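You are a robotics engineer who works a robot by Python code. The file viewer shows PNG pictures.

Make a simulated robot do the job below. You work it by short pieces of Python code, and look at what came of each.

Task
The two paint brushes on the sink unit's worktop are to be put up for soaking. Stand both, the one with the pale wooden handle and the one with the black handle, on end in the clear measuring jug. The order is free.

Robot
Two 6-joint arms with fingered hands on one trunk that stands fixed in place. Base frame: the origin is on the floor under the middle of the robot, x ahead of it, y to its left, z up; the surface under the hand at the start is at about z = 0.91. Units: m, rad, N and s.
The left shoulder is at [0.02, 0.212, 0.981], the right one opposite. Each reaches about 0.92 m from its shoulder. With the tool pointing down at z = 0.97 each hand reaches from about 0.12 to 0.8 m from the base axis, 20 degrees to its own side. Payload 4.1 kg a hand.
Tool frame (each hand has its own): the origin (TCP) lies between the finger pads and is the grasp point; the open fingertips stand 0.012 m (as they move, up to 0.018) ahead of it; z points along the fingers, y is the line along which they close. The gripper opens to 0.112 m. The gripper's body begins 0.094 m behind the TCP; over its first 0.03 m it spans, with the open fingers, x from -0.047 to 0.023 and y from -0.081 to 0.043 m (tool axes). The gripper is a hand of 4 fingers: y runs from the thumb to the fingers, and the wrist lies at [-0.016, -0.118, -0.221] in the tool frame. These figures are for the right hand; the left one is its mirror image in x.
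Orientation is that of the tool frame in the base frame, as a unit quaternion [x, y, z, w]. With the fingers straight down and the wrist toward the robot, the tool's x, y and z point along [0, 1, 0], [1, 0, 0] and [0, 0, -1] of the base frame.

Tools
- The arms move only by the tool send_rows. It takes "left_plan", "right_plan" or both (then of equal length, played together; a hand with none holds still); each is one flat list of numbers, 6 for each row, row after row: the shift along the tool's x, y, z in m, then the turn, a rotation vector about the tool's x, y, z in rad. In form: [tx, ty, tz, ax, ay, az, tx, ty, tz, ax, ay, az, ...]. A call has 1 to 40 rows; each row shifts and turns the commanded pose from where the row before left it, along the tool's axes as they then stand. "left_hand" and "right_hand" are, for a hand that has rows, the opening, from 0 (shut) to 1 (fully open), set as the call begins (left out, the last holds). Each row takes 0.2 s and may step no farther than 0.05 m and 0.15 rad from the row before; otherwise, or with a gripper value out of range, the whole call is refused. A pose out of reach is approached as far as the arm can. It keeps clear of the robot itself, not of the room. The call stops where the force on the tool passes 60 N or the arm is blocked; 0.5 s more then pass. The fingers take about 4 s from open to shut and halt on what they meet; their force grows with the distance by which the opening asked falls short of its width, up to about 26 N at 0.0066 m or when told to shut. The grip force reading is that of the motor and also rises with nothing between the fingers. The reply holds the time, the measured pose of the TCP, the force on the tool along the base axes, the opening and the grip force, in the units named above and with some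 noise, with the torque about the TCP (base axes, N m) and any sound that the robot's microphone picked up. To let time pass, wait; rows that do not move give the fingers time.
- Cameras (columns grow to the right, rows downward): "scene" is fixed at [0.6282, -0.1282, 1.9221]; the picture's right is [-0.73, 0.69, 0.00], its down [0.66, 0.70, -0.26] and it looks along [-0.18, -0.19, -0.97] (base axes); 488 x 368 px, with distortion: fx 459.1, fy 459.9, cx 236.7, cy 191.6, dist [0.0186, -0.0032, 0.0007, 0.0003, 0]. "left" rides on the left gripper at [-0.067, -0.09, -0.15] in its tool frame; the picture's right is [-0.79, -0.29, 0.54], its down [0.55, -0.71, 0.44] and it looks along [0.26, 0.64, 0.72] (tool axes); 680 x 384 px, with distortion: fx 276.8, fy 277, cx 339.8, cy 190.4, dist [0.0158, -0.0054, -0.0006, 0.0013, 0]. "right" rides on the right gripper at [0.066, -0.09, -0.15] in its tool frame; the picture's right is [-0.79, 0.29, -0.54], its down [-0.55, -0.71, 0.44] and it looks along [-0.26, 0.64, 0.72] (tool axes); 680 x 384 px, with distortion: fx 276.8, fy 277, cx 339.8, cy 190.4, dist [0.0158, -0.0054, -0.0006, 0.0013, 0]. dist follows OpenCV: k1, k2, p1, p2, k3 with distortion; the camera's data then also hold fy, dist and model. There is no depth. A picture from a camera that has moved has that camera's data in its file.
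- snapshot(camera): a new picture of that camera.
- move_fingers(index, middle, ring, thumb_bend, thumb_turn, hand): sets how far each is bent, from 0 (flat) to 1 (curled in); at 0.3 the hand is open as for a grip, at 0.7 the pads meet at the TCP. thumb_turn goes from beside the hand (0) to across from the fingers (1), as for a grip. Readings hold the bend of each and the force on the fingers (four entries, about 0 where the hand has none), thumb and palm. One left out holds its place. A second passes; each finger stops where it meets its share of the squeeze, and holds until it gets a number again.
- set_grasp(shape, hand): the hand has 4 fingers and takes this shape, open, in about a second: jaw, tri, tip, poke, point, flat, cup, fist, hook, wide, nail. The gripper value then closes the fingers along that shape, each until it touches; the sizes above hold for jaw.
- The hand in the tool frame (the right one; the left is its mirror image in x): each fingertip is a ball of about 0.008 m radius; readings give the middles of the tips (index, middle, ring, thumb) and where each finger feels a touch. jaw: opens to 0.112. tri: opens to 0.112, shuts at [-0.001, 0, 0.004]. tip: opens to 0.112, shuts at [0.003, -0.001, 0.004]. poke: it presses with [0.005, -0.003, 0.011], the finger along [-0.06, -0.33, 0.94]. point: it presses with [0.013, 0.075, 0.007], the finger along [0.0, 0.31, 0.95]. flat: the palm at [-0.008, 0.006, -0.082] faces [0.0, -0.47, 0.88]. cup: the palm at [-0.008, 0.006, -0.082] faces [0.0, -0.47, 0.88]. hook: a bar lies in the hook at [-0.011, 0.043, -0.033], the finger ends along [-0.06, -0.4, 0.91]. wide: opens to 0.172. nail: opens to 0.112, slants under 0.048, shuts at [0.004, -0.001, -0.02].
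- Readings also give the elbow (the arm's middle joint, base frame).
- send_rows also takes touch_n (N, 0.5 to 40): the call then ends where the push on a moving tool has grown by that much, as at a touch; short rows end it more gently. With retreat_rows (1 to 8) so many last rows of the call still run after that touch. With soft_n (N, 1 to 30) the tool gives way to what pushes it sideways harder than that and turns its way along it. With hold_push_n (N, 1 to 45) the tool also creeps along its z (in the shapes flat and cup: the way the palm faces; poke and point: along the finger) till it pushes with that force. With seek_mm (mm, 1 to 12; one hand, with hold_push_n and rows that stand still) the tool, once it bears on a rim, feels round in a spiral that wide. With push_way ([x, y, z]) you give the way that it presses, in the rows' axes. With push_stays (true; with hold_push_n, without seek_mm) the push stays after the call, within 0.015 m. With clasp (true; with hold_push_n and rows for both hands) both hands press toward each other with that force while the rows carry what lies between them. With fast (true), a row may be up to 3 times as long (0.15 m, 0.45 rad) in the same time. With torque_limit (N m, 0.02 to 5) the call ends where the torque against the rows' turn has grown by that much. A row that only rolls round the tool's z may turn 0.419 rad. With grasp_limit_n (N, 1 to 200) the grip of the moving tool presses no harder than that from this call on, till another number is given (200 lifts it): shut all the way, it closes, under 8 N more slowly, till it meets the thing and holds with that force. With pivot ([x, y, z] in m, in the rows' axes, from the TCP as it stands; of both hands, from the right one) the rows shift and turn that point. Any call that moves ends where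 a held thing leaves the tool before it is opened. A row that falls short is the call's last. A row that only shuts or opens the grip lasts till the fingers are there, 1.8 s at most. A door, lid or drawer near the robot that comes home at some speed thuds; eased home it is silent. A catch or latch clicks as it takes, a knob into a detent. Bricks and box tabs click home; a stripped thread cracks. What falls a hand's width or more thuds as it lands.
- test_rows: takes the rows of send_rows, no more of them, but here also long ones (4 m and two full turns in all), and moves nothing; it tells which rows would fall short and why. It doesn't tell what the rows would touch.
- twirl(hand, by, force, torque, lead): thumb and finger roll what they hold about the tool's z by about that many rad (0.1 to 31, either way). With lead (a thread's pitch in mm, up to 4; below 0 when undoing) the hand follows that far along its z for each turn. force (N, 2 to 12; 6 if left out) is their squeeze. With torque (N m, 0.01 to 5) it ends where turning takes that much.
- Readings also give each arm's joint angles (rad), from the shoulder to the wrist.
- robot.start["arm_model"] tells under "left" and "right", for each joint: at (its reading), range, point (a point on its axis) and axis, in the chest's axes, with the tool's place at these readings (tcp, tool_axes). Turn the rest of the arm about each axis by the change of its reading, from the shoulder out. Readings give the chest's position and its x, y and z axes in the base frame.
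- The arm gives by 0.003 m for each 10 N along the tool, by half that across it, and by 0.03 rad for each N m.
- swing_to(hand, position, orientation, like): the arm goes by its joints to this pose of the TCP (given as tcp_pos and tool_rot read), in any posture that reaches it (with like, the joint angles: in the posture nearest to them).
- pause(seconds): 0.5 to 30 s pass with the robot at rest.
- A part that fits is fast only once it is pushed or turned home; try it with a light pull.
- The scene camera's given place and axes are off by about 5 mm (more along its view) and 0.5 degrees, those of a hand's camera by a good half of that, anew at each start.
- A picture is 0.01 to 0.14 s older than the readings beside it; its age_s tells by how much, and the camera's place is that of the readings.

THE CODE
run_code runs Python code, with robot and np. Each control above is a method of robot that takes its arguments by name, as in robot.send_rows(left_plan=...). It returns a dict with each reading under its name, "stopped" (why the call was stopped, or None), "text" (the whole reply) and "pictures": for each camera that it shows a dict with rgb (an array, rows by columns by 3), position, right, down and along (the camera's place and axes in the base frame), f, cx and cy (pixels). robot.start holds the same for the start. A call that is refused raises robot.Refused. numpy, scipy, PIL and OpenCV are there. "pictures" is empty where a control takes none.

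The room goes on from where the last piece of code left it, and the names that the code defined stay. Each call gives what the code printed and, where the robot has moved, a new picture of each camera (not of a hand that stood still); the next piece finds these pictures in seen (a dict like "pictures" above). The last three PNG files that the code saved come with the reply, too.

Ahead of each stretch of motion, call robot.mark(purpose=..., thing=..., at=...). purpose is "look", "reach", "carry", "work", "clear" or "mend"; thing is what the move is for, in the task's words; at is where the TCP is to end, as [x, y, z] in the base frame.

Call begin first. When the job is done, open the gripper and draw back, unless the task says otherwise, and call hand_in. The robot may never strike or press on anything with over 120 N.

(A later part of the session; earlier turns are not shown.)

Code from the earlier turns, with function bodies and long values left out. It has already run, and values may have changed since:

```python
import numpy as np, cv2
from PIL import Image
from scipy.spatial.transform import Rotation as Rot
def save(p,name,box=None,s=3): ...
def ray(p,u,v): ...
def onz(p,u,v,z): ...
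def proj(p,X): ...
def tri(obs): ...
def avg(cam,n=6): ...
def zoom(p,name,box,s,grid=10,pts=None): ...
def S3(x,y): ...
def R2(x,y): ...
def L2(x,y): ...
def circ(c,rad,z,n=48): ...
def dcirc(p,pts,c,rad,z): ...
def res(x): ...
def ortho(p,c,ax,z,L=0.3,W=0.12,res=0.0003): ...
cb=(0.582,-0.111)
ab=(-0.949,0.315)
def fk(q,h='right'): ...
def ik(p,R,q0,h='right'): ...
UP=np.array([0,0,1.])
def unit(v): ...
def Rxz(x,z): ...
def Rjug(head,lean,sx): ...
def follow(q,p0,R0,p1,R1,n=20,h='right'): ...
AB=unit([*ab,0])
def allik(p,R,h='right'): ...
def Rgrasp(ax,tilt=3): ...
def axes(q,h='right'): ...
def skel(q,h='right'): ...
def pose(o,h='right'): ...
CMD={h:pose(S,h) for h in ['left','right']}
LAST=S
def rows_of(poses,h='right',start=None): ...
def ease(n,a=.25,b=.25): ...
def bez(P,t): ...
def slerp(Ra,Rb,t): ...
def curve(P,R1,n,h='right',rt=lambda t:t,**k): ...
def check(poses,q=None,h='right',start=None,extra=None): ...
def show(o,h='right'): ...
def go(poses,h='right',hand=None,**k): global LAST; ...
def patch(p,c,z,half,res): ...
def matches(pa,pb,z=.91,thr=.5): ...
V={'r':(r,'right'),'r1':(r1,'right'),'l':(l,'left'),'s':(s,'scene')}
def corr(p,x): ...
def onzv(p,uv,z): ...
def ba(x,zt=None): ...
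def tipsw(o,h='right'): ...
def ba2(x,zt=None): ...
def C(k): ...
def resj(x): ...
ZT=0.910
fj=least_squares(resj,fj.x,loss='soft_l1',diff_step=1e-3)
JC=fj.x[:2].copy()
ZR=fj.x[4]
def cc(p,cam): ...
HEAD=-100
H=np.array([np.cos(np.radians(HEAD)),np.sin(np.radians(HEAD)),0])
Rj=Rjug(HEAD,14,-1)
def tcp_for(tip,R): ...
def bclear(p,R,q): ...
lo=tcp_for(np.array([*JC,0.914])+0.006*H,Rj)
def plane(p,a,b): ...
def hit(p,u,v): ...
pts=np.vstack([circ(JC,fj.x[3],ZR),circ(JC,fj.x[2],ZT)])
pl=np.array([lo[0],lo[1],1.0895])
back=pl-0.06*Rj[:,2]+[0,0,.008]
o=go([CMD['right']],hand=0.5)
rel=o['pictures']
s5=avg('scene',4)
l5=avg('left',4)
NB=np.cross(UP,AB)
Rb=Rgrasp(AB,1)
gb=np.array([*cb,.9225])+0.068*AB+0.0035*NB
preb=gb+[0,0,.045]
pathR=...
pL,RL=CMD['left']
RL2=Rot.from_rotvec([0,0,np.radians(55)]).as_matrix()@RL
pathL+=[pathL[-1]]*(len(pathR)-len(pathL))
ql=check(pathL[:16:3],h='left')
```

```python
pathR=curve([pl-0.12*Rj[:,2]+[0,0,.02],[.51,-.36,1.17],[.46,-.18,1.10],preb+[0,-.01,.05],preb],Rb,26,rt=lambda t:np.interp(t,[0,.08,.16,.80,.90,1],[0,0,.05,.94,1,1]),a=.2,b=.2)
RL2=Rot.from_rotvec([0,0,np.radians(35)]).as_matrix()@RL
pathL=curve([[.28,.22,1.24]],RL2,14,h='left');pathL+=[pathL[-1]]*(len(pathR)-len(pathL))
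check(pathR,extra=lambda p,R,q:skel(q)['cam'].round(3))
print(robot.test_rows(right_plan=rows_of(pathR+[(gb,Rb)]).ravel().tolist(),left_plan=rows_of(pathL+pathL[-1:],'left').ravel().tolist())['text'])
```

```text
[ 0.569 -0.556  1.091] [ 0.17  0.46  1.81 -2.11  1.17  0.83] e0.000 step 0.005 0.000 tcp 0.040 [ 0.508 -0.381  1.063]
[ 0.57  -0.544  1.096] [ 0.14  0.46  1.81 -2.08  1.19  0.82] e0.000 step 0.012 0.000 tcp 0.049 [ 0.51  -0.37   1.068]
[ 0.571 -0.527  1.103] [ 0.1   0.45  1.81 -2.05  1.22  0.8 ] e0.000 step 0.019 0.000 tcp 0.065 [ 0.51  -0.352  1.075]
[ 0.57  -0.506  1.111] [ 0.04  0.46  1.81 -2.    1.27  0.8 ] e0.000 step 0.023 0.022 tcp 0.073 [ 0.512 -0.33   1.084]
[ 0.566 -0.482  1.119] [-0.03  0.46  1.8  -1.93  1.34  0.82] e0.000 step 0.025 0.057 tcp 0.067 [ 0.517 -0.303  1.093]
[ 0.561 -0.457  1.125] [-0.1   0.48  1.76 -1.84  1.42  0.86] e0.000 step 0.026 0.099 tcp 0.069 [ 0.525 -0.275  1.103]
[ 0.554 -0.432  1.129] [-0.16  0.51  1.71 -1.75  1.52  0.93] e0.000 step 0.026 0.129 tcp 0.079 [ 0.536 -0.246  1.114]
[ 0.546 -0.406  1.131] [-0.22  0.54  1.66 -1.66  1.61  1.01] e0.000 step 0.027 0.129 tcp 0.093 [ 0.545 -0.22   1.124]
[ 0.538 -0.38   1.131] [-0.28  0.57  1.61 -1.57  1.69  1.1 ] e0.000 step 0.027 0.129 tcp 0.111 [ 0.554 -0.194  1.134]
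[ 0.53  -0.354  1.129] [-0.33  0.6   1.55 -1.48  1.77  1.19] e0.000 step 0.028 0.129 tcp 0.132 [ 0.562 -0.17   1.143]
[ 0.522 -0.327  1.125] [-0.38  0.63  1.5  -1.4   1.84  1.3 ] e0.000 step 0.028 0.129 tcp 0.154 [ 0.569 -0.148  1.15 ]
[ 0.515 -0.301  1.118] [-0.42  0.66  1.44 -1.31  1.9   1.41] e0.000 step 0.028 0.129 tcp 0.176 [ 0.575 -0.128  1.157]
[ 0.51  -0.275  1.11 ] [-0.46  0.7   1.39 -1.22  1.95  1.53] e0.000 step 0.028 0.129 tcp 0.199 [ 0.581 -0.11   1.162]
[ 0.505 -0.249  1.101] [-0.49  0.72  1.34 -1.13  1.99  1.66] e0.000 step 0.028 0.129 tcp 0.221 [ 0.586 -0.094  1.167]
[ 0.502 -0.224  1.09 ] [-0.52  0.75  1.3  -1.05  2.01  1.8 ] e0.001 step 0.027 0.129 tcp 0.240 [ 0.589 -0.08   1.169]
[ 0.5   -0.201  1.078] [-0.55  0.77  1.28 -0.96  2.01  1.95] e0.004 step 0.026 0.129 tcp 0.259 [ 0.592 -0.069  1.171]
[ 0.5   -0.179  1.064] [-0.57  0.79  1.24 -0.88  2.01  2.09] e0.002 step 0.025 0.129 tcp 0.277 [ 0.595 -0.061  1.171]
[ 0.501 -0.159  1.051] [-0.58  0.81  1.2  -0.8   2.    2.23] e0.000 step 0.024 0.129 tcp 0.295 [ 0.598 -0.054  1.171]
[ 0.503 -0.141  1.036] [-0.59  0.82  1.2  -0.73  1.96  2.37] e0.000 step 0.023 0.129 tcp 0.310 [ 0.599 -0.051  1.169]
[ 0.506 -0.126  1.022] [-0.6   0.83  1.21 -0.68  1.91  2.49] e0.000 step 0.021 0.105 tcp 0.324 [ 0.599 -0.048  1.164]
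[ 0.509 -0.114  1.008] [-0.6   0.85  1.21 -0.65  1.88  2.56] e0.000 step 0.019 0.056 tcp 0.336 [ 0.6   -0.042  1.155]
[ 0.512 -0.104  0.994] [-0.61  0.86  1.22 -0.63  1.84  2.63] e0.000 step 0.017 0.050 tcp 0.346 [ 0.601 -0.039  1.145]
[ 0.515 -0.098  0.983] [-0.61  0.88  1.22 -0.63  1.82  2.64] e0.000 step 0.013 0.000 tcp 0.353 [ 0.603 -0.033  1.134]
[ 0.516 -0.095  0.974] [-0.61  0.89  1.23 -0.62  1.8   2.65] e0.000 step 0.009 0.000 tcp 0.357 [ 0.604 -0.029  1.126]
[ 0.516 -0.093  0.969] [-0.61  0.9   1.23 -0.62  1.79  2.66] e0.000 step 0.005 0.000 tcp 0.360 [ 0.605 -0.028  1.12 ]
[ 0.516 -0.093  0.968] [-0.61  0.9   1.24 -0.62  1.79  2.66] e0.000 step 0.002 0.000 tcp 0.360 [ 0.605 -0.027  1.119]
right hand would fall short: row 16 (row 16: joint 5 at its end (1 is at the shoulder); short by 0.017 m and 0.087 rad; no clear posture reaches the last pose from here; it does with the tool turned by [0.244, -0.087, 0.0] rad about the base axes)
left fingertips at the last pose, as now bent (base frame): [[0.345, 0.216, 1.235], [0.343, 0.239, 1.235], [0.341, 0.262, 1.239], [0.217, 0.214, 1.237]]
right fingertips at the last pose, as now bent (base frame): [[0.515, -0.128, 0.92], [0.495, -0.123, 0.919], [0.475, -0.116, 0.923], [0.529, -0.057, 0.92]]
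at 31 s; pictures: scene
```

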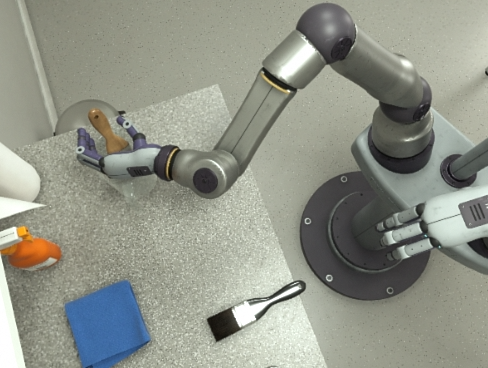

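```python
def jrot(qa,qb,Ra,Rb_):
    Ea=Ra@fk(qa)[1].T;Eb=Rb_@fk(qb)[1].T
    return lambda t: slerp(Ea,Eb,t)@fk(qa+(qb-qa)*t)[1]
qa,_=ik(pl-.06*Rj[:,2],Rj,LAST['right_joint angles']);qb,_=ik(preb,Rb,[-.61,.9,0,1.24,-.62,1.79,2.66])
fr=jrot(qa,qb,Rj,Rb)
P=[pl,pl-0.12*Rj[:,2]+[0,0,.02],[.53,-.35,1.17],[.50,-.15,1.09],preb+[0,0,.05],preb]
rt=lambda t:np.interp(t,[0,.08,.16,.85,.95,1],[0,0,.05,.95,1,1])
pathR=[(bez(P,t),fr(rt(t))) for t in ease(26,.2,.2)]
check(pathR,extra=lambda p,R,q:skel(q)['cam'].round(3))
print(robot.test_rows(right_plan=rows_of(pathR+[(gb,Rb)]).ravel().tolist(),left_plan=rows_of(pathL+pathL[-1:],'left').ravel().tolist())['text'])
```

```text
[ 0.569 -0.556  1.091] [ 0.17  0.46  1.81 -2.11  1.17  0.83] e0.000 step 0.005 0.000 tcp 0.040 [ 0.508 -0.381  1.063]
[ 0.57  -0.544  1.096] [ 0.14  0.46  1.81 -2.08  1.19  0.82] e0.000 step 0.012 0.000 tcp 0.050 [ 0.51  -0.37   1.068]
[ 0.572 -0.527  1.103] [ 0.09  0.46  1.81 -2.05  1.22  0.8 ] e0.000 step 0.019 0.000 tcp 0.066 [ 0.511 -0.352  1.075]
[ 0.572 -0.505  1.111] [ 0.04  0.46  1.8  -2.    1.26  0.8 ] e0.000 step 0.023 0.028 tcp 0.073 [ 0.514 -0.329  1.085]
[ 0.57  -0.48   1.118] [-0.03  0.46  1.79 -1.92  1.31  0.83] e0.000 step 0.026 0.071 tcp 0.067 [ 0.518 -0.301  1.097]
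[ 0.566 -0.454  1.124] [-0.1   0.46  1.76 -1.83  1.36  0.89] e0.000 step 0.027 0.118 tcp 0.069 [ 0.525 -0.272  1.112]
[ 0.562 -0.427  1.128] [-0.17  0.47  1.73 -1.73  1.42  0.98] e0.000 step 0.027 0.148 tcp 0.079 [ 0.534 -0.242  1.129]
[ 0.556 -0.4    1.13 ] [-0.23  0.48  1.69 -1.64  1.48  1.08] e0.000 step 0.028 0.145 tcp 0.095 [ 0.541 -0.214  1.144]
[ 0.55  -0.372  1.129] [-0.29  0.49  1.66 -1.55  1.53  1.18] e0.000 step 0.028 0.142 tcp 0.114 [ 0.547 -0.187  1.158]
[ 0.544 -0.344  1.127] [-0.35  0.51  1.62 -1.46  1.59  1.3 ] e0.000 step 0.029 0.139 tcp 0.136 [ 0.552 -0.162  1.17 ]
[ 0.539 -0.316  1.122] [-0.4   0.53  1.59 -1.38  1.64  1.41] e0.000 step 0.029 0.136 tcp 0.159 [ 0.557 -0.139  1.179]
[ 0.533 -0.288  1.116] [-0.45  0.55  1.56 -1.29  1.68  1.54] e0.000 step 0.029 0.132 tcp 0.179 [ 0.561 -0.117  1.187]
[ 0.528 -0.261  1.107] [-0.49  0.58  1.52 -1.21  1.72  1.67] e0.000 step 0.029 0.129 tcp 0.201 [ 0.565 -0.098  1.192]
[ 0.524 -0.234  1.098] [-0.53  0.61  1.49 -1.13  1.76  1.79] e0.000 step 0.029 0.125 tcp 0.223 [ 0.569 -0.081  1.194]
[ 0.521 -0.209  1.086] [-0.56  0.64  1.45 -1.05  1.78  1.92] e0.000 step 0.028 0.121 tcp 0.244 [ 0.573 -0.066  1.195]
[ 0.518 -0.186  1.074] [-0.58  0.68  1.41 -0.98  1.8   2.04] e0.000 step 0.026 0.118 tcp 0.265 [ 0.577 -0.054  1.193]
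[ 0.516 -0.164  1.061] [-0.6   0.71  1.37 -0.91  1.82  2.16] e0.000 step 0.025 0.114 tcp 0.284 [ 0.581 -0.044  1.189]
[ 0.515 -0.146  1.048] [-0.61  0.75  1.33 -0.84  1.83  2.27] e0.000 step 0.023 0.110 tcp 0.302 [ 0.586 -0.037  1.182]
[ 0.514 -0.129  1.034] [-0.62  0.78  1.29 -0.78  1.84  2.38] e0.000 step 0.021 0.106 tcp 0.318 [ 0.591 -0.033  1.175]
[ 0.514 -0.116  1.02 ] [-0.62  0.82  1.25 -0.72  1.84  2.47] e0.000 step 0.019 0.102 tcp 0.331 [ 0.595 -0.032  1.166]
[ 0.515 -0.106  1.006] [-0.62  0.85  1.22 -0.67  1.85  2.55] e0.000 step 0.017 0.085 tcp 0.342 [ 0.6   -0.032  1.156]
[ 0.515 -0.099  0.994] [-0.62  0.87  1.21 -0.65  1.84  2.6 ] e0.000 step 0.015 0.036 tcp 0.350 [ 0.602 -0.029  1.144]
[ 0.516 -0.095  0.983] [-0.61  0.89  1.21 -0.63  1.82  2.63] e0.000 step 0.012 0.031 tcp 0.355 [ 0.604 -0.029  1.134]
[ 0.516 -0.093  0.974] [-0.61  0.9   1.22 -0.62  1.81  2.65] e0.000 step 0.008 0.006 tcp 0.358 [ 0.605 -0.028  1.125]
[ 0.516 -0.093  0.969] [-0.61  0.9   1.23 -0.62  1.79  2.66] e0.000 step 0.005 0.000 tcp 0.360 [ 0.605 -0.027  1.12 ]
[ 0.516 -0.093  0.968] [-0.61  0.9   1.24 -0.62  1.79  2.66] e0.000 step 0.002 0.000 tcp 0.360 [ 0.605 -0.027  1.119]
every row is in reach
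left fingertips at the last pose, as now bent (base frame): [[0.345, 0.216, 1.235], [0.343, 0.239, 1.235], [0.341, 0.262, 1.239], [0.217, 0.214, 1.237]]
right fingertips at the last pose, as now bent (base frame): [[0.514, -0.128, 0.92], [0.495, -0.123, 0.92], [0.475, -0.116, 0.923], [0.528, -0.057, 0.921]]
at 31 s; pictures: scene
```

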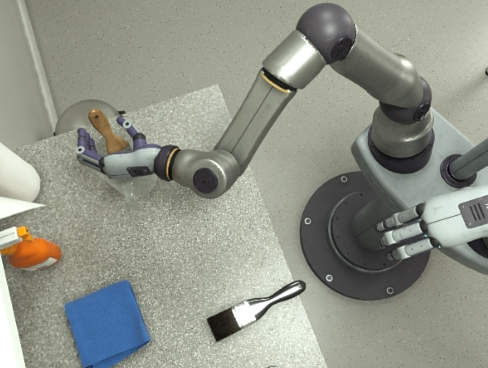

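```python
robot.mark(purpose="reach",thing="paint brush with the black handle",at=gb.tolist())
o=go(pathR,hand=0.46,left_plan=rows_of(pathL,'left').ravel().tolist());CMD['left']=pathL[-1]
r6=avg('right',4);s6=avg('scene',4);l6=avg('left',4);o6=o
V['r6']=(r6,'right');V['s6']=(s6,'scene');V['l6']=(l6,'left')
Image.fromarray(np.vstack([ortho(C(k),cb,ab,ZT+.009) for k in ['r6','s6']])).save('b.png')
zoom(C('s6'),'s.png',(70,80,190,220),7,pts=pts)
print((np.array(o['right_tcp_pos'])-[*cb,0])@np.stack([AB,NB],1))
```

```text
t 36.1 stopped None
  right_tcp_pos [0.5167, -0.0922, 0.9694]
  right_tool_rot [0.987, -0.16, 0.009, 0.003]
  right_contact_force [-0.6, 0.7, 0.9]
  right_torque [0.0, 0.02, 0.01]
  right_grip_width 0.052
  right_gripper_force 0.0
  right_shape jaw
  right_bend [0.51, 0.51, 0.51, 0.51, 1.0]
  right_finger forces [0.0, 0.1, 0.0, 0.1, 0.0, 0.0]
  right_fingertips [[0.0088, 0.0326, 0.004], [-0.011, 0.0344, 0.004], [-0.031, 0.0342, 0.0001], [-0.0001, -0.0352, 0.0034]]
  right_joint angles [-0.607, 0.908, 0.0, 1.218, -0.623, 1.805, 2.656]
  right_elbow [0.2799, -0.1107, 1.2308]
  right joints allow a turn about the tool's z of [0.349, -2.269]
  off [0.0003 0.0007 0.0019] [-0.0033 -0.0003 -0.001 ]
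[0.0679 0.0027]
at 36 s; pictures: scene, right, left, b.png, s.png
```

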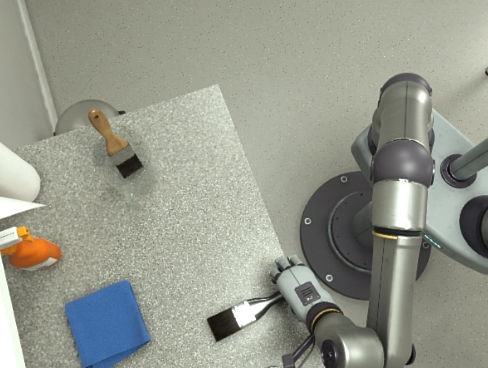

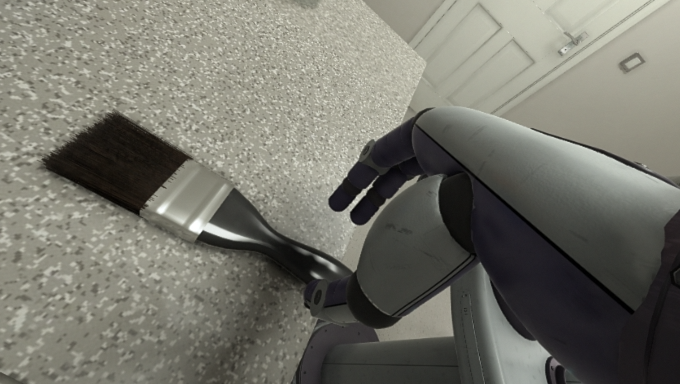

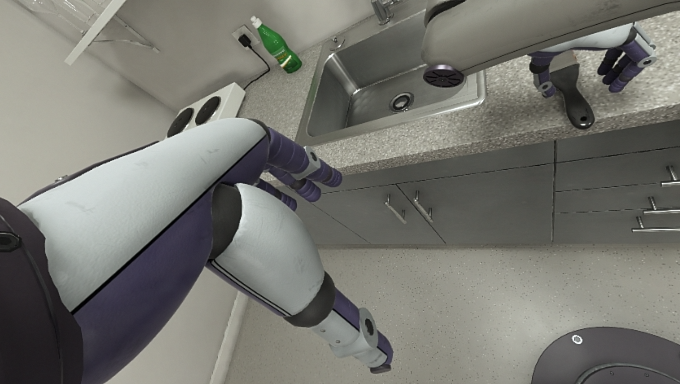

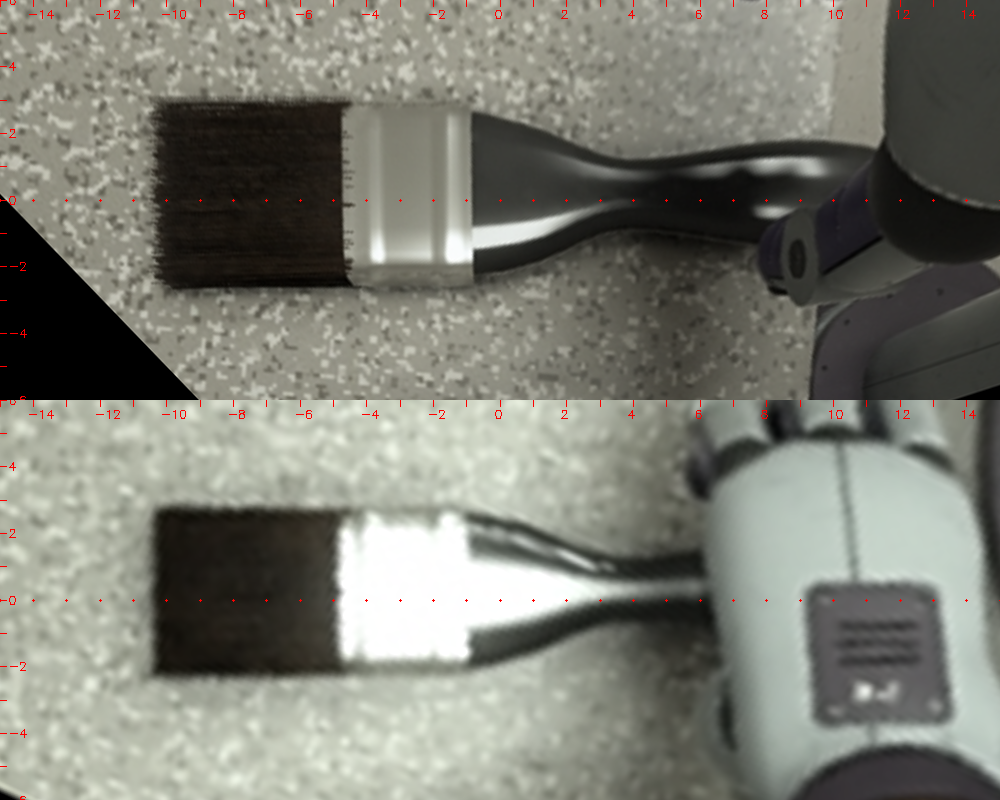

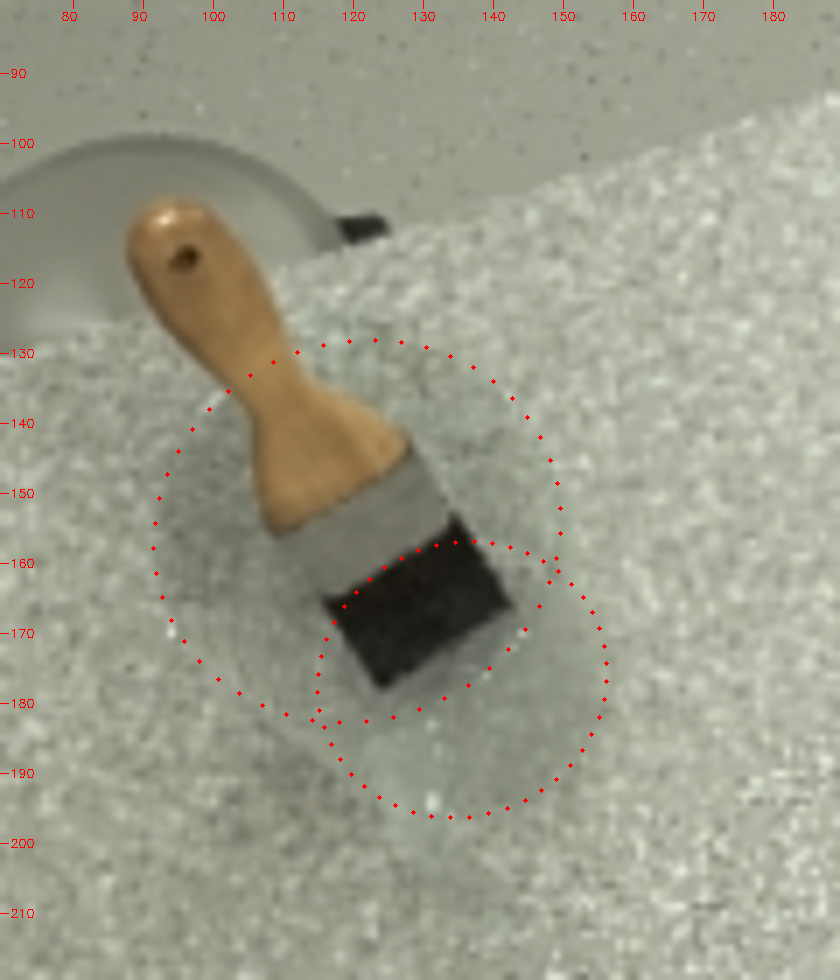

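```python
gb=np.array([*cb,.9225])+0.070*AB+0.004*NB
robot.mark(purpose="reach",thing="paint brush with the black handle",at=gb.tolist())
o=go(curve([gb],Rb,8,a=.1,b=.4),touch_n=2.5)
Image.fromarray(np.vstack([ortho(cc(avg(k,2),k),cb,ab,ZT+.009) for k in ['right','scene']])).save('b.png')
```

```text
t 38.4 stopped None
  right_tcp_pos [0.5126, -0.093, 0.9245]
  right_tool_rot [0.987, -0.16, 0.009, 0.003]
  right_contact_force [0.6, -0.4, 0.1]
  right_torque [-0.01, 0.01, -0.02]
  right_grip_width 0.052
  right_gripper_force 0.1
  right_shape jaw
  right_bend [0.51, 0.51, 0.51, 0.51, 1.0]
  right_finger forces [0.0, 0.0, 0.0, 0.0, 0.1, 0.0]
  right_fingertips [[0.0088, 0.0326, 0.004], [-0.011, 0.0344, 0.004], [-0.031, 0.0342, 0.0001], [-0.0001, -0.0352, 0.0034]]
  right_joint angles [-0.586, 0.923, 0.0, 1.339, -0.625, 1.682, 2.723]
  right_elbow [0.286, -0.1136, 1.2249]
  right joints allow a turn about the tool's z of [0.349, -2.269]
  off [-0.0017 -0.0003  0.002 ] [-0.0033 -0.0003 -0.001 ]
at 38 s; pictures: scene, right, b.png
```

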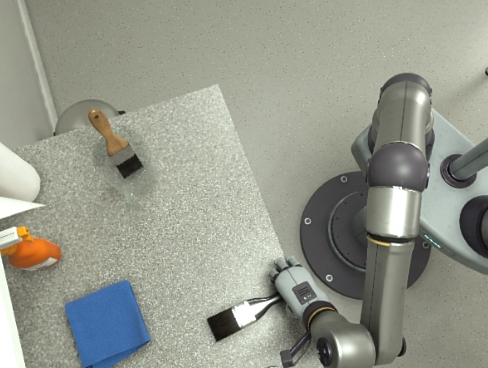

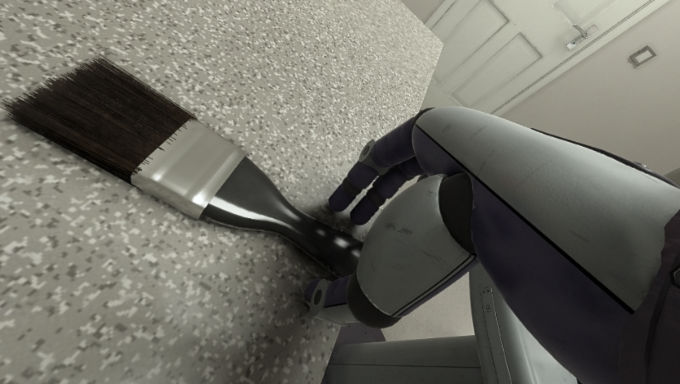

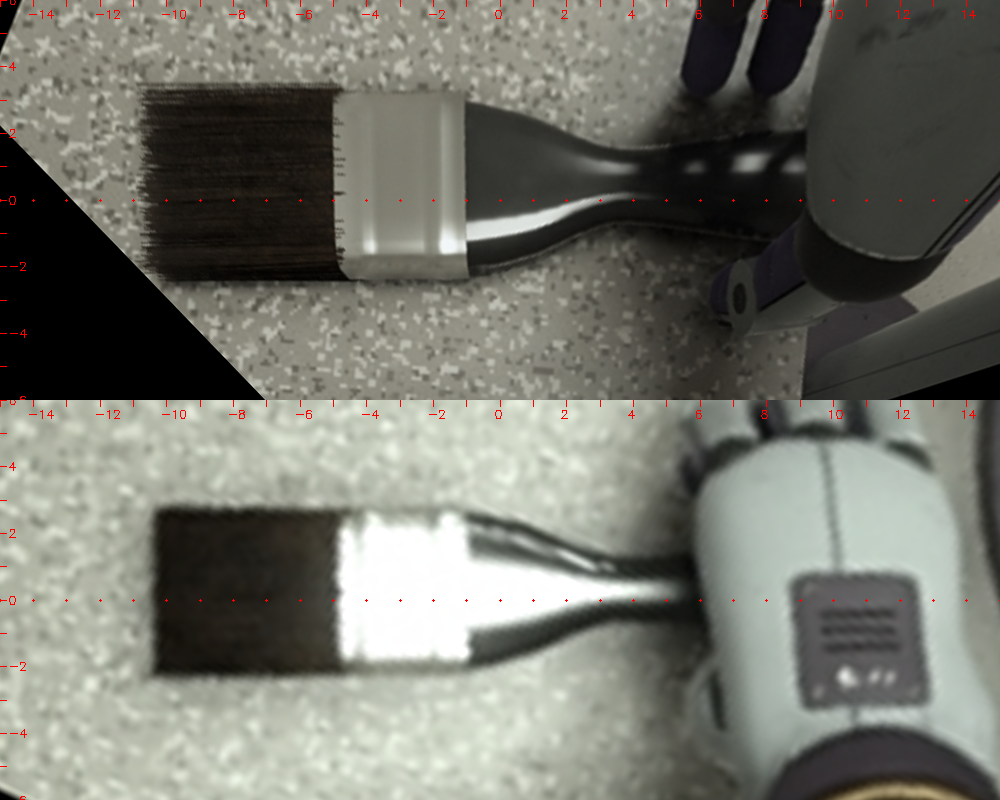

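```python
gb=gb-[0,0,.0008]
o=go([(gb,Rb)]*9,hand=0,grasp_limit_n=20)
TIP=np.array([.176,0,.007])
Rj2=Rjug(HEAD,13,-1)
hi2=tcp_for(np.array([*JC,1.09])-0.011*H,Rj2)
up2=gb+[0,0,.05]
lift=curve([up2],Rb,5,a=.5,b=.3)
qa,_=ik(up2,Rb,o['right_joint angles']);qb,_=ik(hi2,Rj2,[0,.39,0,1.39,-1.8,1.1,.28])
fr=jrot(qa,qb,Rb,Rj2)
P=[up2,up2+[0,0,.12],[.52,-.26,1.26],hi2-0.10*H+[0,0,.03],hi2]
carry=[(bez(P,t),fr(t)) for t in ease(28,.2,.25)]
check(lift+carry,extra=bclear)
print(robot.test_rows(right_plan=rows_of(lift+carry+[(hi2-[0,0,.09],Rj2),(hi2-[0,0,.18],Rj2)]).ravel().tolist())['text'])
```

```text
t 41.8 stopped None
  right_tcp_pos [0.514, -0.0935, 0.9236]
  right_tool_rot [0.987, -0.16, 0.009, 0.002]
  right_contact_force [0.5, -0.3, 1.9]
  right_mean force [-0.08, 0.13, 1.67]
  right_torque [0.01, 0.02, -0.01]
  right_grip_width 0.0216
  right_gripper_force 19.5
  right_shape jaw
  right_bend [0.64, 0.63, 0.65, 0.6, 1.0]
  right_finger forces [10.4, 5.1, 3.2, 0.0, 19.8, 0.0]
  right_fingertips [[0.0066, 0.0161, 0.004], [-0.0111, 0.0179, 0.0042], [-0.0303, 0.0163, 0.0009], [0.0018, -0.0216, 0.0035]]
  right_touch [[0.0074, 0.0106, 0.0043], [-0.0115, 0.012, 0.0039], [-0.0281, 0.0112, 0.0024], [-0.0004, -0.0173, 0.0041]]
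  right_joint angles [-0.586, 0.925, 0.0, 1.337, -0.625, 1.681, 2.723]
  right_elbow [0.2884, -0.1149, 1.2222]
  right joints allow a turn about the tool's z of [0.349, -2.269]
  off [-0.0003 -0.0008  0.0019] [-0.0013 -0.0006 -0.0009]
[ 0.514 -0.093  0.926] [-0.59  0.92  1.34 -0.62  1.68  2.72] e0.000 step 0.004 0.000 tcp 0.372 ('tip', array([ 0.681, -0.148,  0.922]), 'brush-jug 0.289')
[ 0.514 -0.093  0.937] [-0.59  0.91  1.31 -0.62  1.71  2.71] e0.000 step 0.011 0.000 tcp 0.369 ('tip', array([ 0.681, -0.148,  0.933]), 'brush-jug 0.284')
[ 0.514 -0.093  0.951] [-0.6   0.9   1.29 -0.62  1.74  2.69] e0.000 step 0.014 0.000 tcp 0.365 ('tip', array([ 0.681, -0.148,  0.947]), 'brush-jug 0.279')
[ 0.514 -0.093  0.965] [-0.61  0.9   1.25 -0.62  1.78  2.67] e0.000 step 0.014 0.000 tcp 0.362 ('tip', array([ 0.681, -0.148,  0.961]), 'brush-jug 0.274')
[ 0.514 -0.093  0.972] [-0.61  0.89  1.24 -0.62  1.8   2.66] e0.000 step 0.007 0.000 tcp 0.360 ('tip', array([ 0.681, -0.148,  0.968]), 'brush-jug 0.272')
[ 0.514 -0.093  0.975] [-0.61  0.89  1.24 -0.62  1.8   2.65] e0.000 step 0.003 0.012 tcp 0.359 ('tip', array([ 0.682, -0.146,  0.971]), 'brush-jug 0.273')
[ 0.514 -0.093  0.983] [-0.62  0.87  1.24 -0.64  1.8   2.61] e0.000 step 0.009 0.033 tcp 0.357 ('tip', array([ 0.684, -0.141,  0.979]), 'brush-jug 0.276')
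[ 0.514 -0.095  0.997] [-0.63  0.85  1.24 -0.66  1.81  2.55] e0.000 step 0.014 0.052 tcp 0.353 ('tip', array([ 0.686, -0.135,  0.991]), 'brush-jug 0.280')
[ 0.515 -0.1    1.015] [-0.63  0.82  1.24 -0.68  1.81  2.47] e0.000 step 0.019 0.067 tcp 0.347 ('tip', array([ 0.689, -0.128,  1.008]), 'brush-jug 0.284')
[ 0.515 -0.108  1.036] [-0.64  0.79  1.24 -0.72  1.82  2.38] e0.000 step 0.022 0.077 tcp 0.338 ('tip', array([ 0.691, -0.122,  1.028]), 'brush-jug 0.285')
[ 0.516 -0.119  1.058] [-0.64  0.75  1.23 -0.76  1.83  2.27] e0.000 step 0.025 0.082 tcp 0.327 ('tip', array([ 0.692, -0.119,  1.048]), 'brush-jug 0.283')
[ 0.518 -0.132  1.081] [-0.63  0.72  1.23 -0.81  1.84  2.16] e0.000 step 0.026 0.083 tcp 0.315 ('tip', array([ 0.693, -0.119,  1.067]), 'brush-jug 0.278')
[ 0.52  -0.148  1.102] [-0.63  0.69  1.22 -0.86  1.84  2.04] e0.000 step 0.027 0.084 tcp 0.303 ('tip', array([ 0.693, -0.121,  1.085]), 'brush-jug 0.270')
[ 0.522 -0.166  1.123] [-0.62  0.66  1.2  -0.92  1.84  1.91] e0.000 step 0.028 0.086 tcp 0.290 ('tip', array([ 0.692, -0.126,  1.102]), 'brush-jug 0.262')
[ 0.525 -0.185  1.143] [-0.6   0.64  1.18 -0.97  1.84  1.78] e0.000 step 0.028 0.087 tcp 0.278 ('tip', array([ 0.691, -0.133,  1.117]), 'brush-jug 0.253')
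[ 0.528 -0.206  1.162] [-0.58  0.61  1.16 -1.03  1.83  1.64] e0.000 step 0.029 0.089 tcp 0.267 ('tip', array([ 0.689, -0.142,  1.13 ]), 'brush-jug 0.244')
[ 0.532 -0.229  1.18 ] [-0.56  0.6   1.14 -1.09  1.81  1.5 ] e0.000 step 0.029 0.091 tcp 0.256 ('tip', array([ 0.686, -0.154,  1.14 ]), 'brush-jug 0.235')
[ 0.536 -0.252  1.197] [-0.53  0.58  1.11 -1.14  1.79  1.37] e0.000 step 0.029 0.092 tcp 0.246 ('tip', array([ 0.683, -0.169,  1.148]), 'brush-jug 0.226')
[ 0.54  -0.276  1.212] [-0.5   0.57  1.09 -1.2   1.76  1.23] e0.000 step 0.029 0.094 tcp 0.239 ('tip', array([ 0.68 , -0.185,  1.154]), 'brush-jug 0.218')
[ 0.545 -0.3    1.226] [-0.47  0.56  1.07 -1.25  1.72  1.1 ] e0.000 step 0.028 0.096 tcp 0.232 ('tip', array([ 0.675, -0.204,  1.157]), 'brush-jug 0.210')
[ 0.549 -0.325  1.238] [-0.44  0.55  1.05 -1.29  1.68  0.97] e0.000 step 0.028 0.098 tcp 0.226 ('tip', array([ 0.671, -0.225,  1.158]), 'brush-jug 0.202')
[ 0.554 -0.35   1.248] [-0.4   0.54  1.05 -1.34  1.63  0.85] e0.000 step 0.027 0.100 tcp 0.221 ('tip', array([ 0.665, -0.249,  1.156]), 'brush-jug 0.192')
[ 0.559 -0.375  1.256] [-0.37  0.53  1.05 -1.38  1.57  0.74] e0.000 step 0.027 0.102 tcp 0.217 ('tip', array([ 0.659, -0.274,  1.153]), 'brush-jug 0.178')
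[ 0.563 -0.399  1.263] [-0.33  0.52  1.06 -1.42  1.52  0.64] e0.000 step 0.026 0.105 tcp 0.215 ('tip', array([ 0.652, -0.301,  1.147]), 'brush-jug 0.160')
[ 0.567 -0.423  1.268] [-0.29  0.5   1.09 -1.47  1.46  0.56] e0.000 step 0.025 0.107 tcp 0.215 ('tip', array([ 0.644, -0.33 ,  1.14 ]), 'brush-jug 0.135')
[ 0.571 -0.447  1.271] [-0.24  0.49  1.12 -1.51  1.4   0.48] e0.000 step 0.024 0.109 tcp 0.215 ('tip', array([ 0.636, -0.36 ,  1.132]), 'brush-jug 0.108')
[ 0.573 -0.469  1.272] [-0.2   0.47  1.17 -1.57  1.34  0.42] e0.000 step 0.022 0.110 tcp 0.217 ('tip', array([ 0.626, -0.391,  1.123]), 'brush-jug 0.083')
[ 0.575 -0.489  1.271] [-0.16  0.45  1.23 -1.62  1.29  0.37] e0.000 step 0.020 0.107 tcp 0.218 ('tip', array([ 0.615, -0.421,  1.114]), 'brush-jug 0.066')
[ 0.575 -0.506  1.27 ] [-0.12  0.43  1.28 -1.68  1.24  0.33] e0.000 step 0.017 0.098 tcp 0.220 ('tip', array([ 0.604, -0.449,  1.105]), 'brush-jug 0.050')
[ 0.574 -0.519  1.267] [-0.08  0.42  1.33 -1.73  1.21  0.31] e0.000 step 0.014 0.083 tcp 0.219 ('tip', array([ 0.594, -0.472,  1.099]), 'brush-jug 0.043')
[ 0.574 -0.529  1.265] [-0.05  0.41  1.37 -1.78  1.19  0.3 ] e0.000 step 0.010 0.063 tcp 0.214 ('tip', array([ 0.585, -0.49 ,  1.094]), 'brush-jug 0.043')
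[ 0.573 -0.534  1.264] [-0.04  0.4   1.39 -1.81  1.18  0.29] e0.000 step 0.006 0.040 cam 0.210 ('tip', array([ 0.58 , -0.5  ,  1.091]), 'brush-jug 0.045')
[ 0.572 -0.536  1.263] [-0.03  0.4   1.4  -1.82  1.17  0.29] e0.000 step 0.002 0.014 cam 0.207 ('tip', array([ 0.578, -0.504,  1.09 ]), 'brush-jug 0.046')
every row is in reach
right fingertips at the last pose, as now bent (base frame): [[0.588, -0.541, 1.076], [0.589, -0.545, 1.094], [0.587, -0.545, 1.113], [0.55, -0.535, 1.083]]
at 42 s; pictures: scene, right
```

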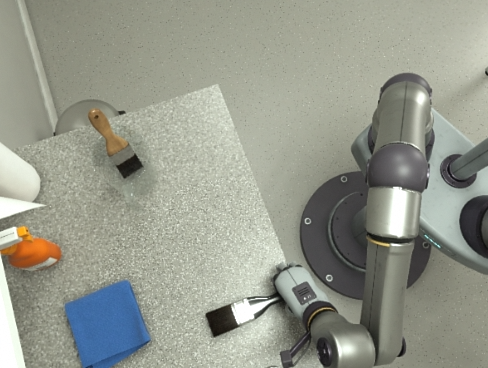

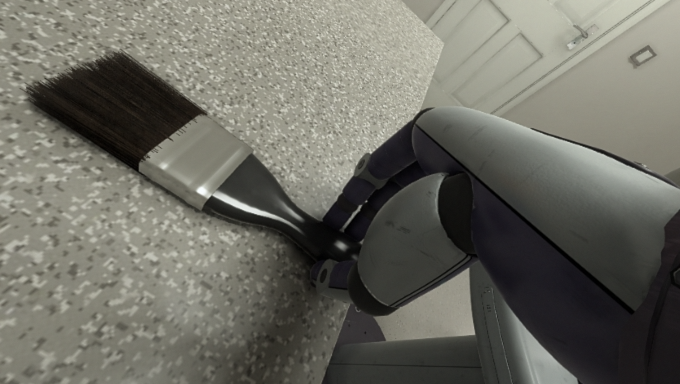

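```python
robot.mark(purpose="carry",thing="paint brush with the black handle",at=(hi2-[0,0,.172]).tolist())
o=go(lift)
r7=avg('right',3);s7=avg('scene',3);l7=avg('left',3);o7=o
V['r7']=(r7,'right');V['s7']=(s7,'scene');V['l7']=(l7,'left')
p,R=pose(o);c7=p+R@[.065,0,0]
Image.fromarray(np.vstack([ortho(C(k),c7,-R[:,0],p[2]-.004) for k in ['r7','s7','l7']])).save('b.png')
```

```text
t 43.2 stopped None
  right_tcp_pos [0.5134, -0.0919, 0.9735]
  right_tool_rot [0.987, -0.16, 0.008, 0.002]
  right_contact_force [0.2, -0.3, -1.2]
  right_torque [0.01, 0.04, 0.0]
  right_grip_width 0.0214
  right_gripper_force 20.6
  right_shape jaw
  right_bend [0.64, 0.63, 0.65, 0.61, 1.0]
  right_finger forces [10.1, 5.2, 3.8, 0.0, 18.9, 0.1]
  right_fingertips [[0.0066, 0.0161, 0.004], [-0.0111, 0.0179, 0.0042], [-0.0303, 0.0163, 0.0009], [0.0018, -0.0216, 0.0035]]
  right_touch [[0.0074, 0.0116, 0.0048], [-0.0116, 0.0123, 0.0037], [-0.0275, 0.0116, 0.0023], [-0.0001, -0.016, 0.003]]
  right_joint angles [-0.611, 0.895, 0.0, 1.23, -0.618, 1.805, 2.658]
  right_elbow [0.2753, -0.1133, 1.2355]
  right joints allow a turn about the tool's z of [0.349, -2.269]
  off [-0.0009  0.0008  0.0018] [-0.001   0.0014 -0.0009]
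at 43 s; pictures: scene, right, b.png
```

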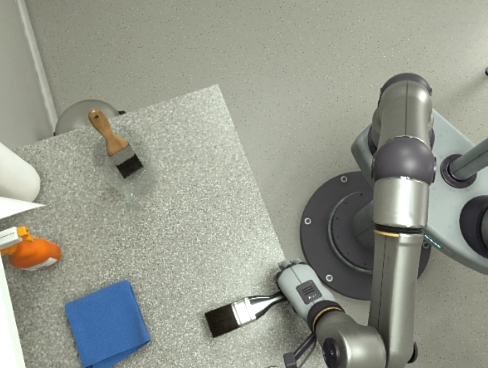

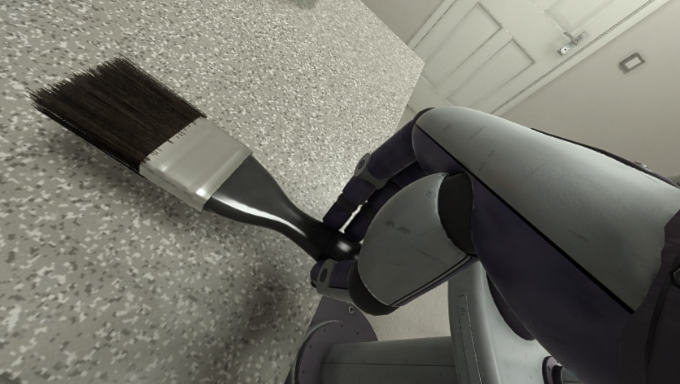

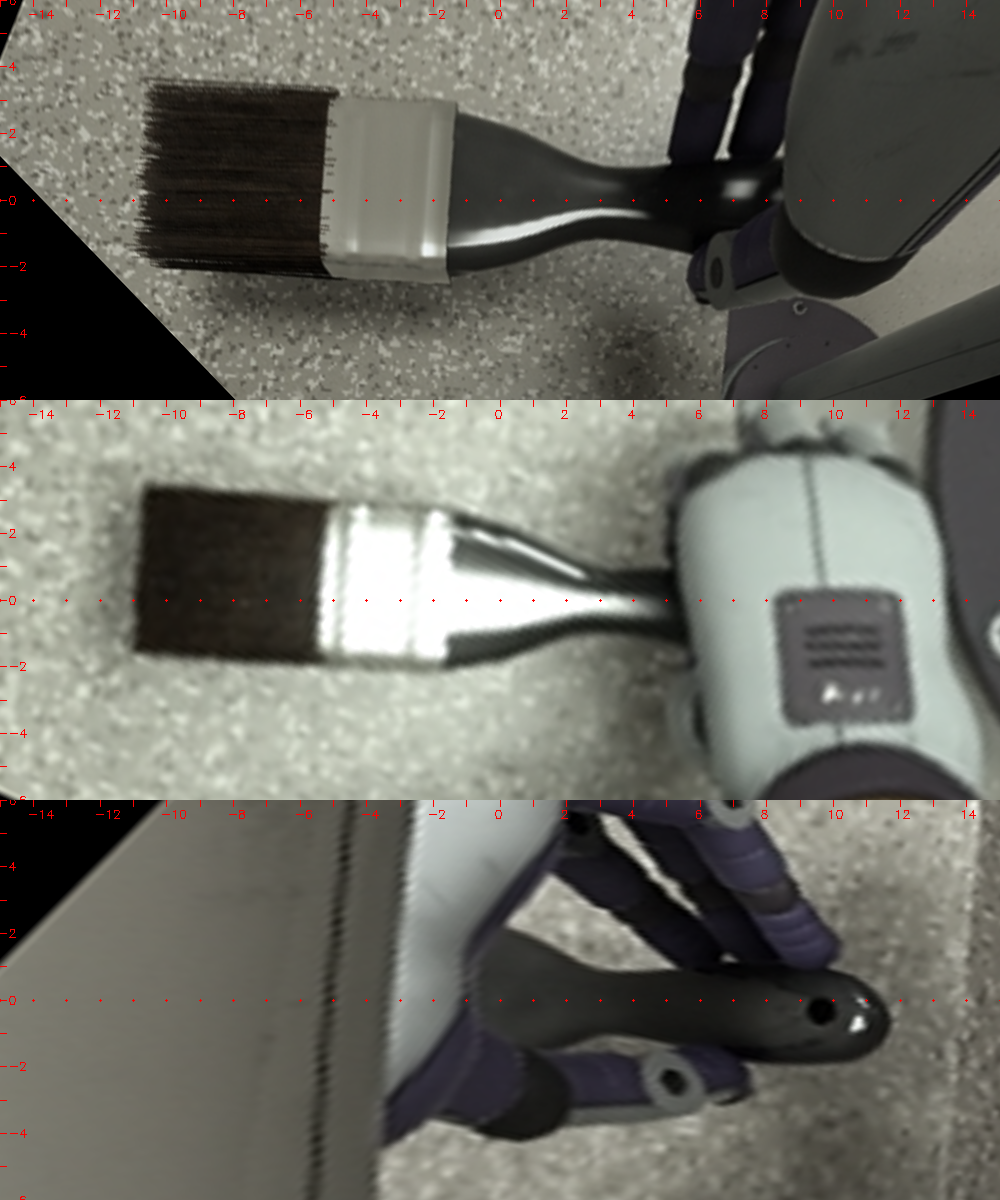

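```python
HL=np.cross(UP,H);F=np.stack([H,HL,UP],1);J0=np.array([*JC,0])
t1,t2=onz(C('s7'),124,178,.921),onz(C('s7'),143,166,.921);tm=(t1+t2)/2
print('wood tip near edge',(t1-J0)@F,(t2-J0)@F)
for z in (1.115,1.12,1.125): h_=onz(C('s7'),96,116.3,z);print('hole',(h_-J0)@F,np.linalg.norm(h_-tm))
TIP=np.array([.175,.010,.0095])
bx=unit([.175,.012,.006]);Rbr=Rot.from_rotvec(np.cross([1,0,0],bx)).as_matrix()
Rj2=Rjug(HEAD,12,-1)@Rbr.T
hi2=tcp_for(np.array([*JC,1.09])-0.012*H,Rj2)
lo2=tcp_for(np.array([*JC,0.919])-0.010*H,Rj2)
print('tcp',(lo2-J0)@F,'tips',(np.array(o['right_fingertips'])@Rj2.T+lo2-J0)@F)
qb,_=ik(hi2,Rj2,qb);fr=jrot(qa,qb,Rb,Rj2)
P=[up2,up2+[0,0,.12],[.52,-.26,1.26],hi2-0.10*H+[0,0,.03],hi2]
carry=[(bez(P,t),fr(t)) for t in ease(28,.2,.25)]
check(carry[2::3]+carry[-1:],extra=bclear)
print(robot.test_rows(right_plan=rows_of(carry+[((hi2+lo2)/2,Rj2),(lo2,Rj2)]).ravel().tolist())['text'])
```

```text
wood tip near edge [0.007  0.0237 0.921 ] [ 0.0079 -0.027   0.921 ]
hole [ 0.0671 -0.0011  1.115 ] 0.20296399943138488
hole [ 0.0643 -0.0012  1.12  ] 0.20696361679850597
hole [ 0.0615 -0.0012  1.125 ] 0.2110428993223876
tcp [0.0231 0.002  1.0914] tips [[ 0.0251  0.0176  1.083 ]
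 [ 0.0295  0.0206  1.0999]
 [ 0.031   0.0203  1.1194]
 [ 0.0264 -0.0197  1.0902]]
[ 0.514 -0.095  0.997] [-0.62  0.85  1.24 -0.65  1.81  2.55] e0.000 step 0.026 0.101 tcp 0.353 ('tip', array([ 0.683, -0.143,  0.988]), 'brush-jug 0.281')
[ 0.516 -0.119  1.058] [-0.63  0.75  1.23 -0.76  1.83  2.25] e0.000 step 0.066 0.235 tcp 0.327 ('tip', array([ 0.691, -0.127,  1.043]), 'brush-jug 0.285')
[ 0.522 -0.166  1.123] [-0.61  0.66  1.18 -0.9   1.84  1.87] e0.000 step 0.080 0.261 tcp 0.290 ('tip', array([ 0.692, -0.132,  1.097]), 'brush-jug 0.262')
[ 0.532 -0.229  1.18 ] [-0.55  0.6   1.1  -1.06  1.81  1.45] e0.000 step 0.085 0.273 tcp 0.256 ('tip', array([ 0.687, -0.159,  1.137]), 'brush-jug 0.234')
[ 0.546 -0.3    1.225] [-0.47  0.57  1.01 -1.21  1.72  1.02] e0.000 step 0.086 0.287 tcp 0.232 ('tip', array([ 0.676, -0.207,  1.155]), 'brush-jug 0.208')
[ 0.56  -0.375  1.256] [-0.36  0.55  0.96 -1.33  1.58  0.64] e0.000 step 0.082 0.304 tcp 0.217 ('tip', array([ 0.66 , -0.275,  1.151]), 'brush-jug 0.177')
[ 0.572 -0.446  1.27 ] [-0.25  0.51  1.04 -1.45  1.4   0.37] e0.000 step 0.074 0.323 tcp 0.215 ('tip', array([ 0.636, -0.36 ,  1.131]), 'brush-jug 0.108')
[ 0.577 -0.505  1.269] [-0.12  0.45  1.21 -1.61  1.24  0.22] e0.000 step 0.059 0.317 tcp 0.219 ('tip', array([ 0.604, -0.448,  1.105]), 'brush-jug 0.051')
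[ 0.575 -0.534  1.263] [-0.05  0.42  1.33 -1.73  1.17  0.17] e0.000 step 0.029 0.187 tcp 0.211 ('tip', array([ 0.58 , -0.499,  1.091]), 'brush-jug 0.043')
[ 0.574 -0.536  1.262] [-0.04  0.41  1.34 -1.74  1.16  0.17] e0.000 step 0.002 0.014 tcp 0.210 ('tip', array([ 0.578, -0.503,  1.09 ]), 'brush-jug 0.043')
every row is in reach
right fingertips at the last pose, as now bent (base frame): [[0.589, -0.542, 1.083], [0.592, -0.547, 1.101], [0.591, -0.548, 1.12], [0.552, -0.537, 1.092]]
at 43 s; pictures: scene
```

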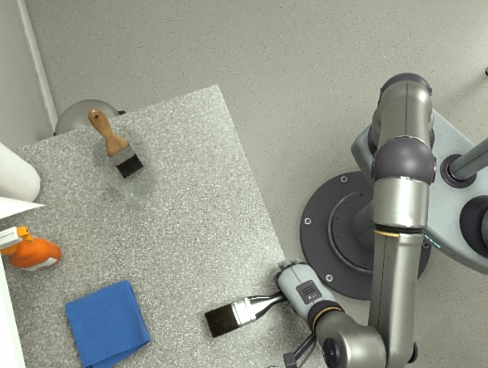

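```python
robot.mark(purpose="carry",thing="paint brush with the black handle",at=lo2.tolist())
o=go(carry)
p,R=pose(o)
BP=np.array([TIP+Rbr@[x,y,0] for x in (0,-.055,-.093) for y in (-.025,0,.025)])@R.T+p
pts2=np.vstack([pts,BP])
zoom(cc(avg('right',3),'right'),'r.png',(0,0,400,300),3,grid=20,pts=pts2)
zoom(cc(avg('scene',3),'scene'),'s.png',(40,60,220,240),5,pts=pts2)
```

```text
t 49.2 stopped None
  right_tcp_pos [0.5754, -0.536, 1.2632]
  right_tool_rot [0.587, 0.527, -0.484, 0.378]
  right_contact_force [0.4, -0.4, -0.8]
  right_torque [0.04, -0.01, -0.03]
  right_grip_width 0.0206
  right_gripper_force 20.0
  right_shape jaw
  right_bend [0.64, 0.63, 0.65, 0.61, 1.0]
  right_finger forces [10.2, 5.2, 3.5, 0.0, 19.0, 0.1]
  right_fingertips [[0.0066, 0.0161, 0.004], [-0.0111, 0.0179, 0.0042], [-0.0303, 0.0163, 0.0009], [-0.0002, -0.0219, 0.0036]]
  right_touch [[0.0073, 0.0108, 0.0041], [-0.0118, 0.0121, 0.0041], [-0.0287, 0.0107, 0.0036], [-0.0012, -0.0173, 0.0024]]
  right_joint angles [-0.045, 0.417, 0.0, 1.332, -1.73, 1.161, 0.161]
  right_elbow [0.204, -0.3161, 1.2869]
  right joints allow a turn about the tool's z of [1.92, -0.524]
  off [0.0009 0.     0.0008] [ 0.0041 -0.0008 -0.0005]
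at 49 s; pictures: scene, right, r.png, s.png
```

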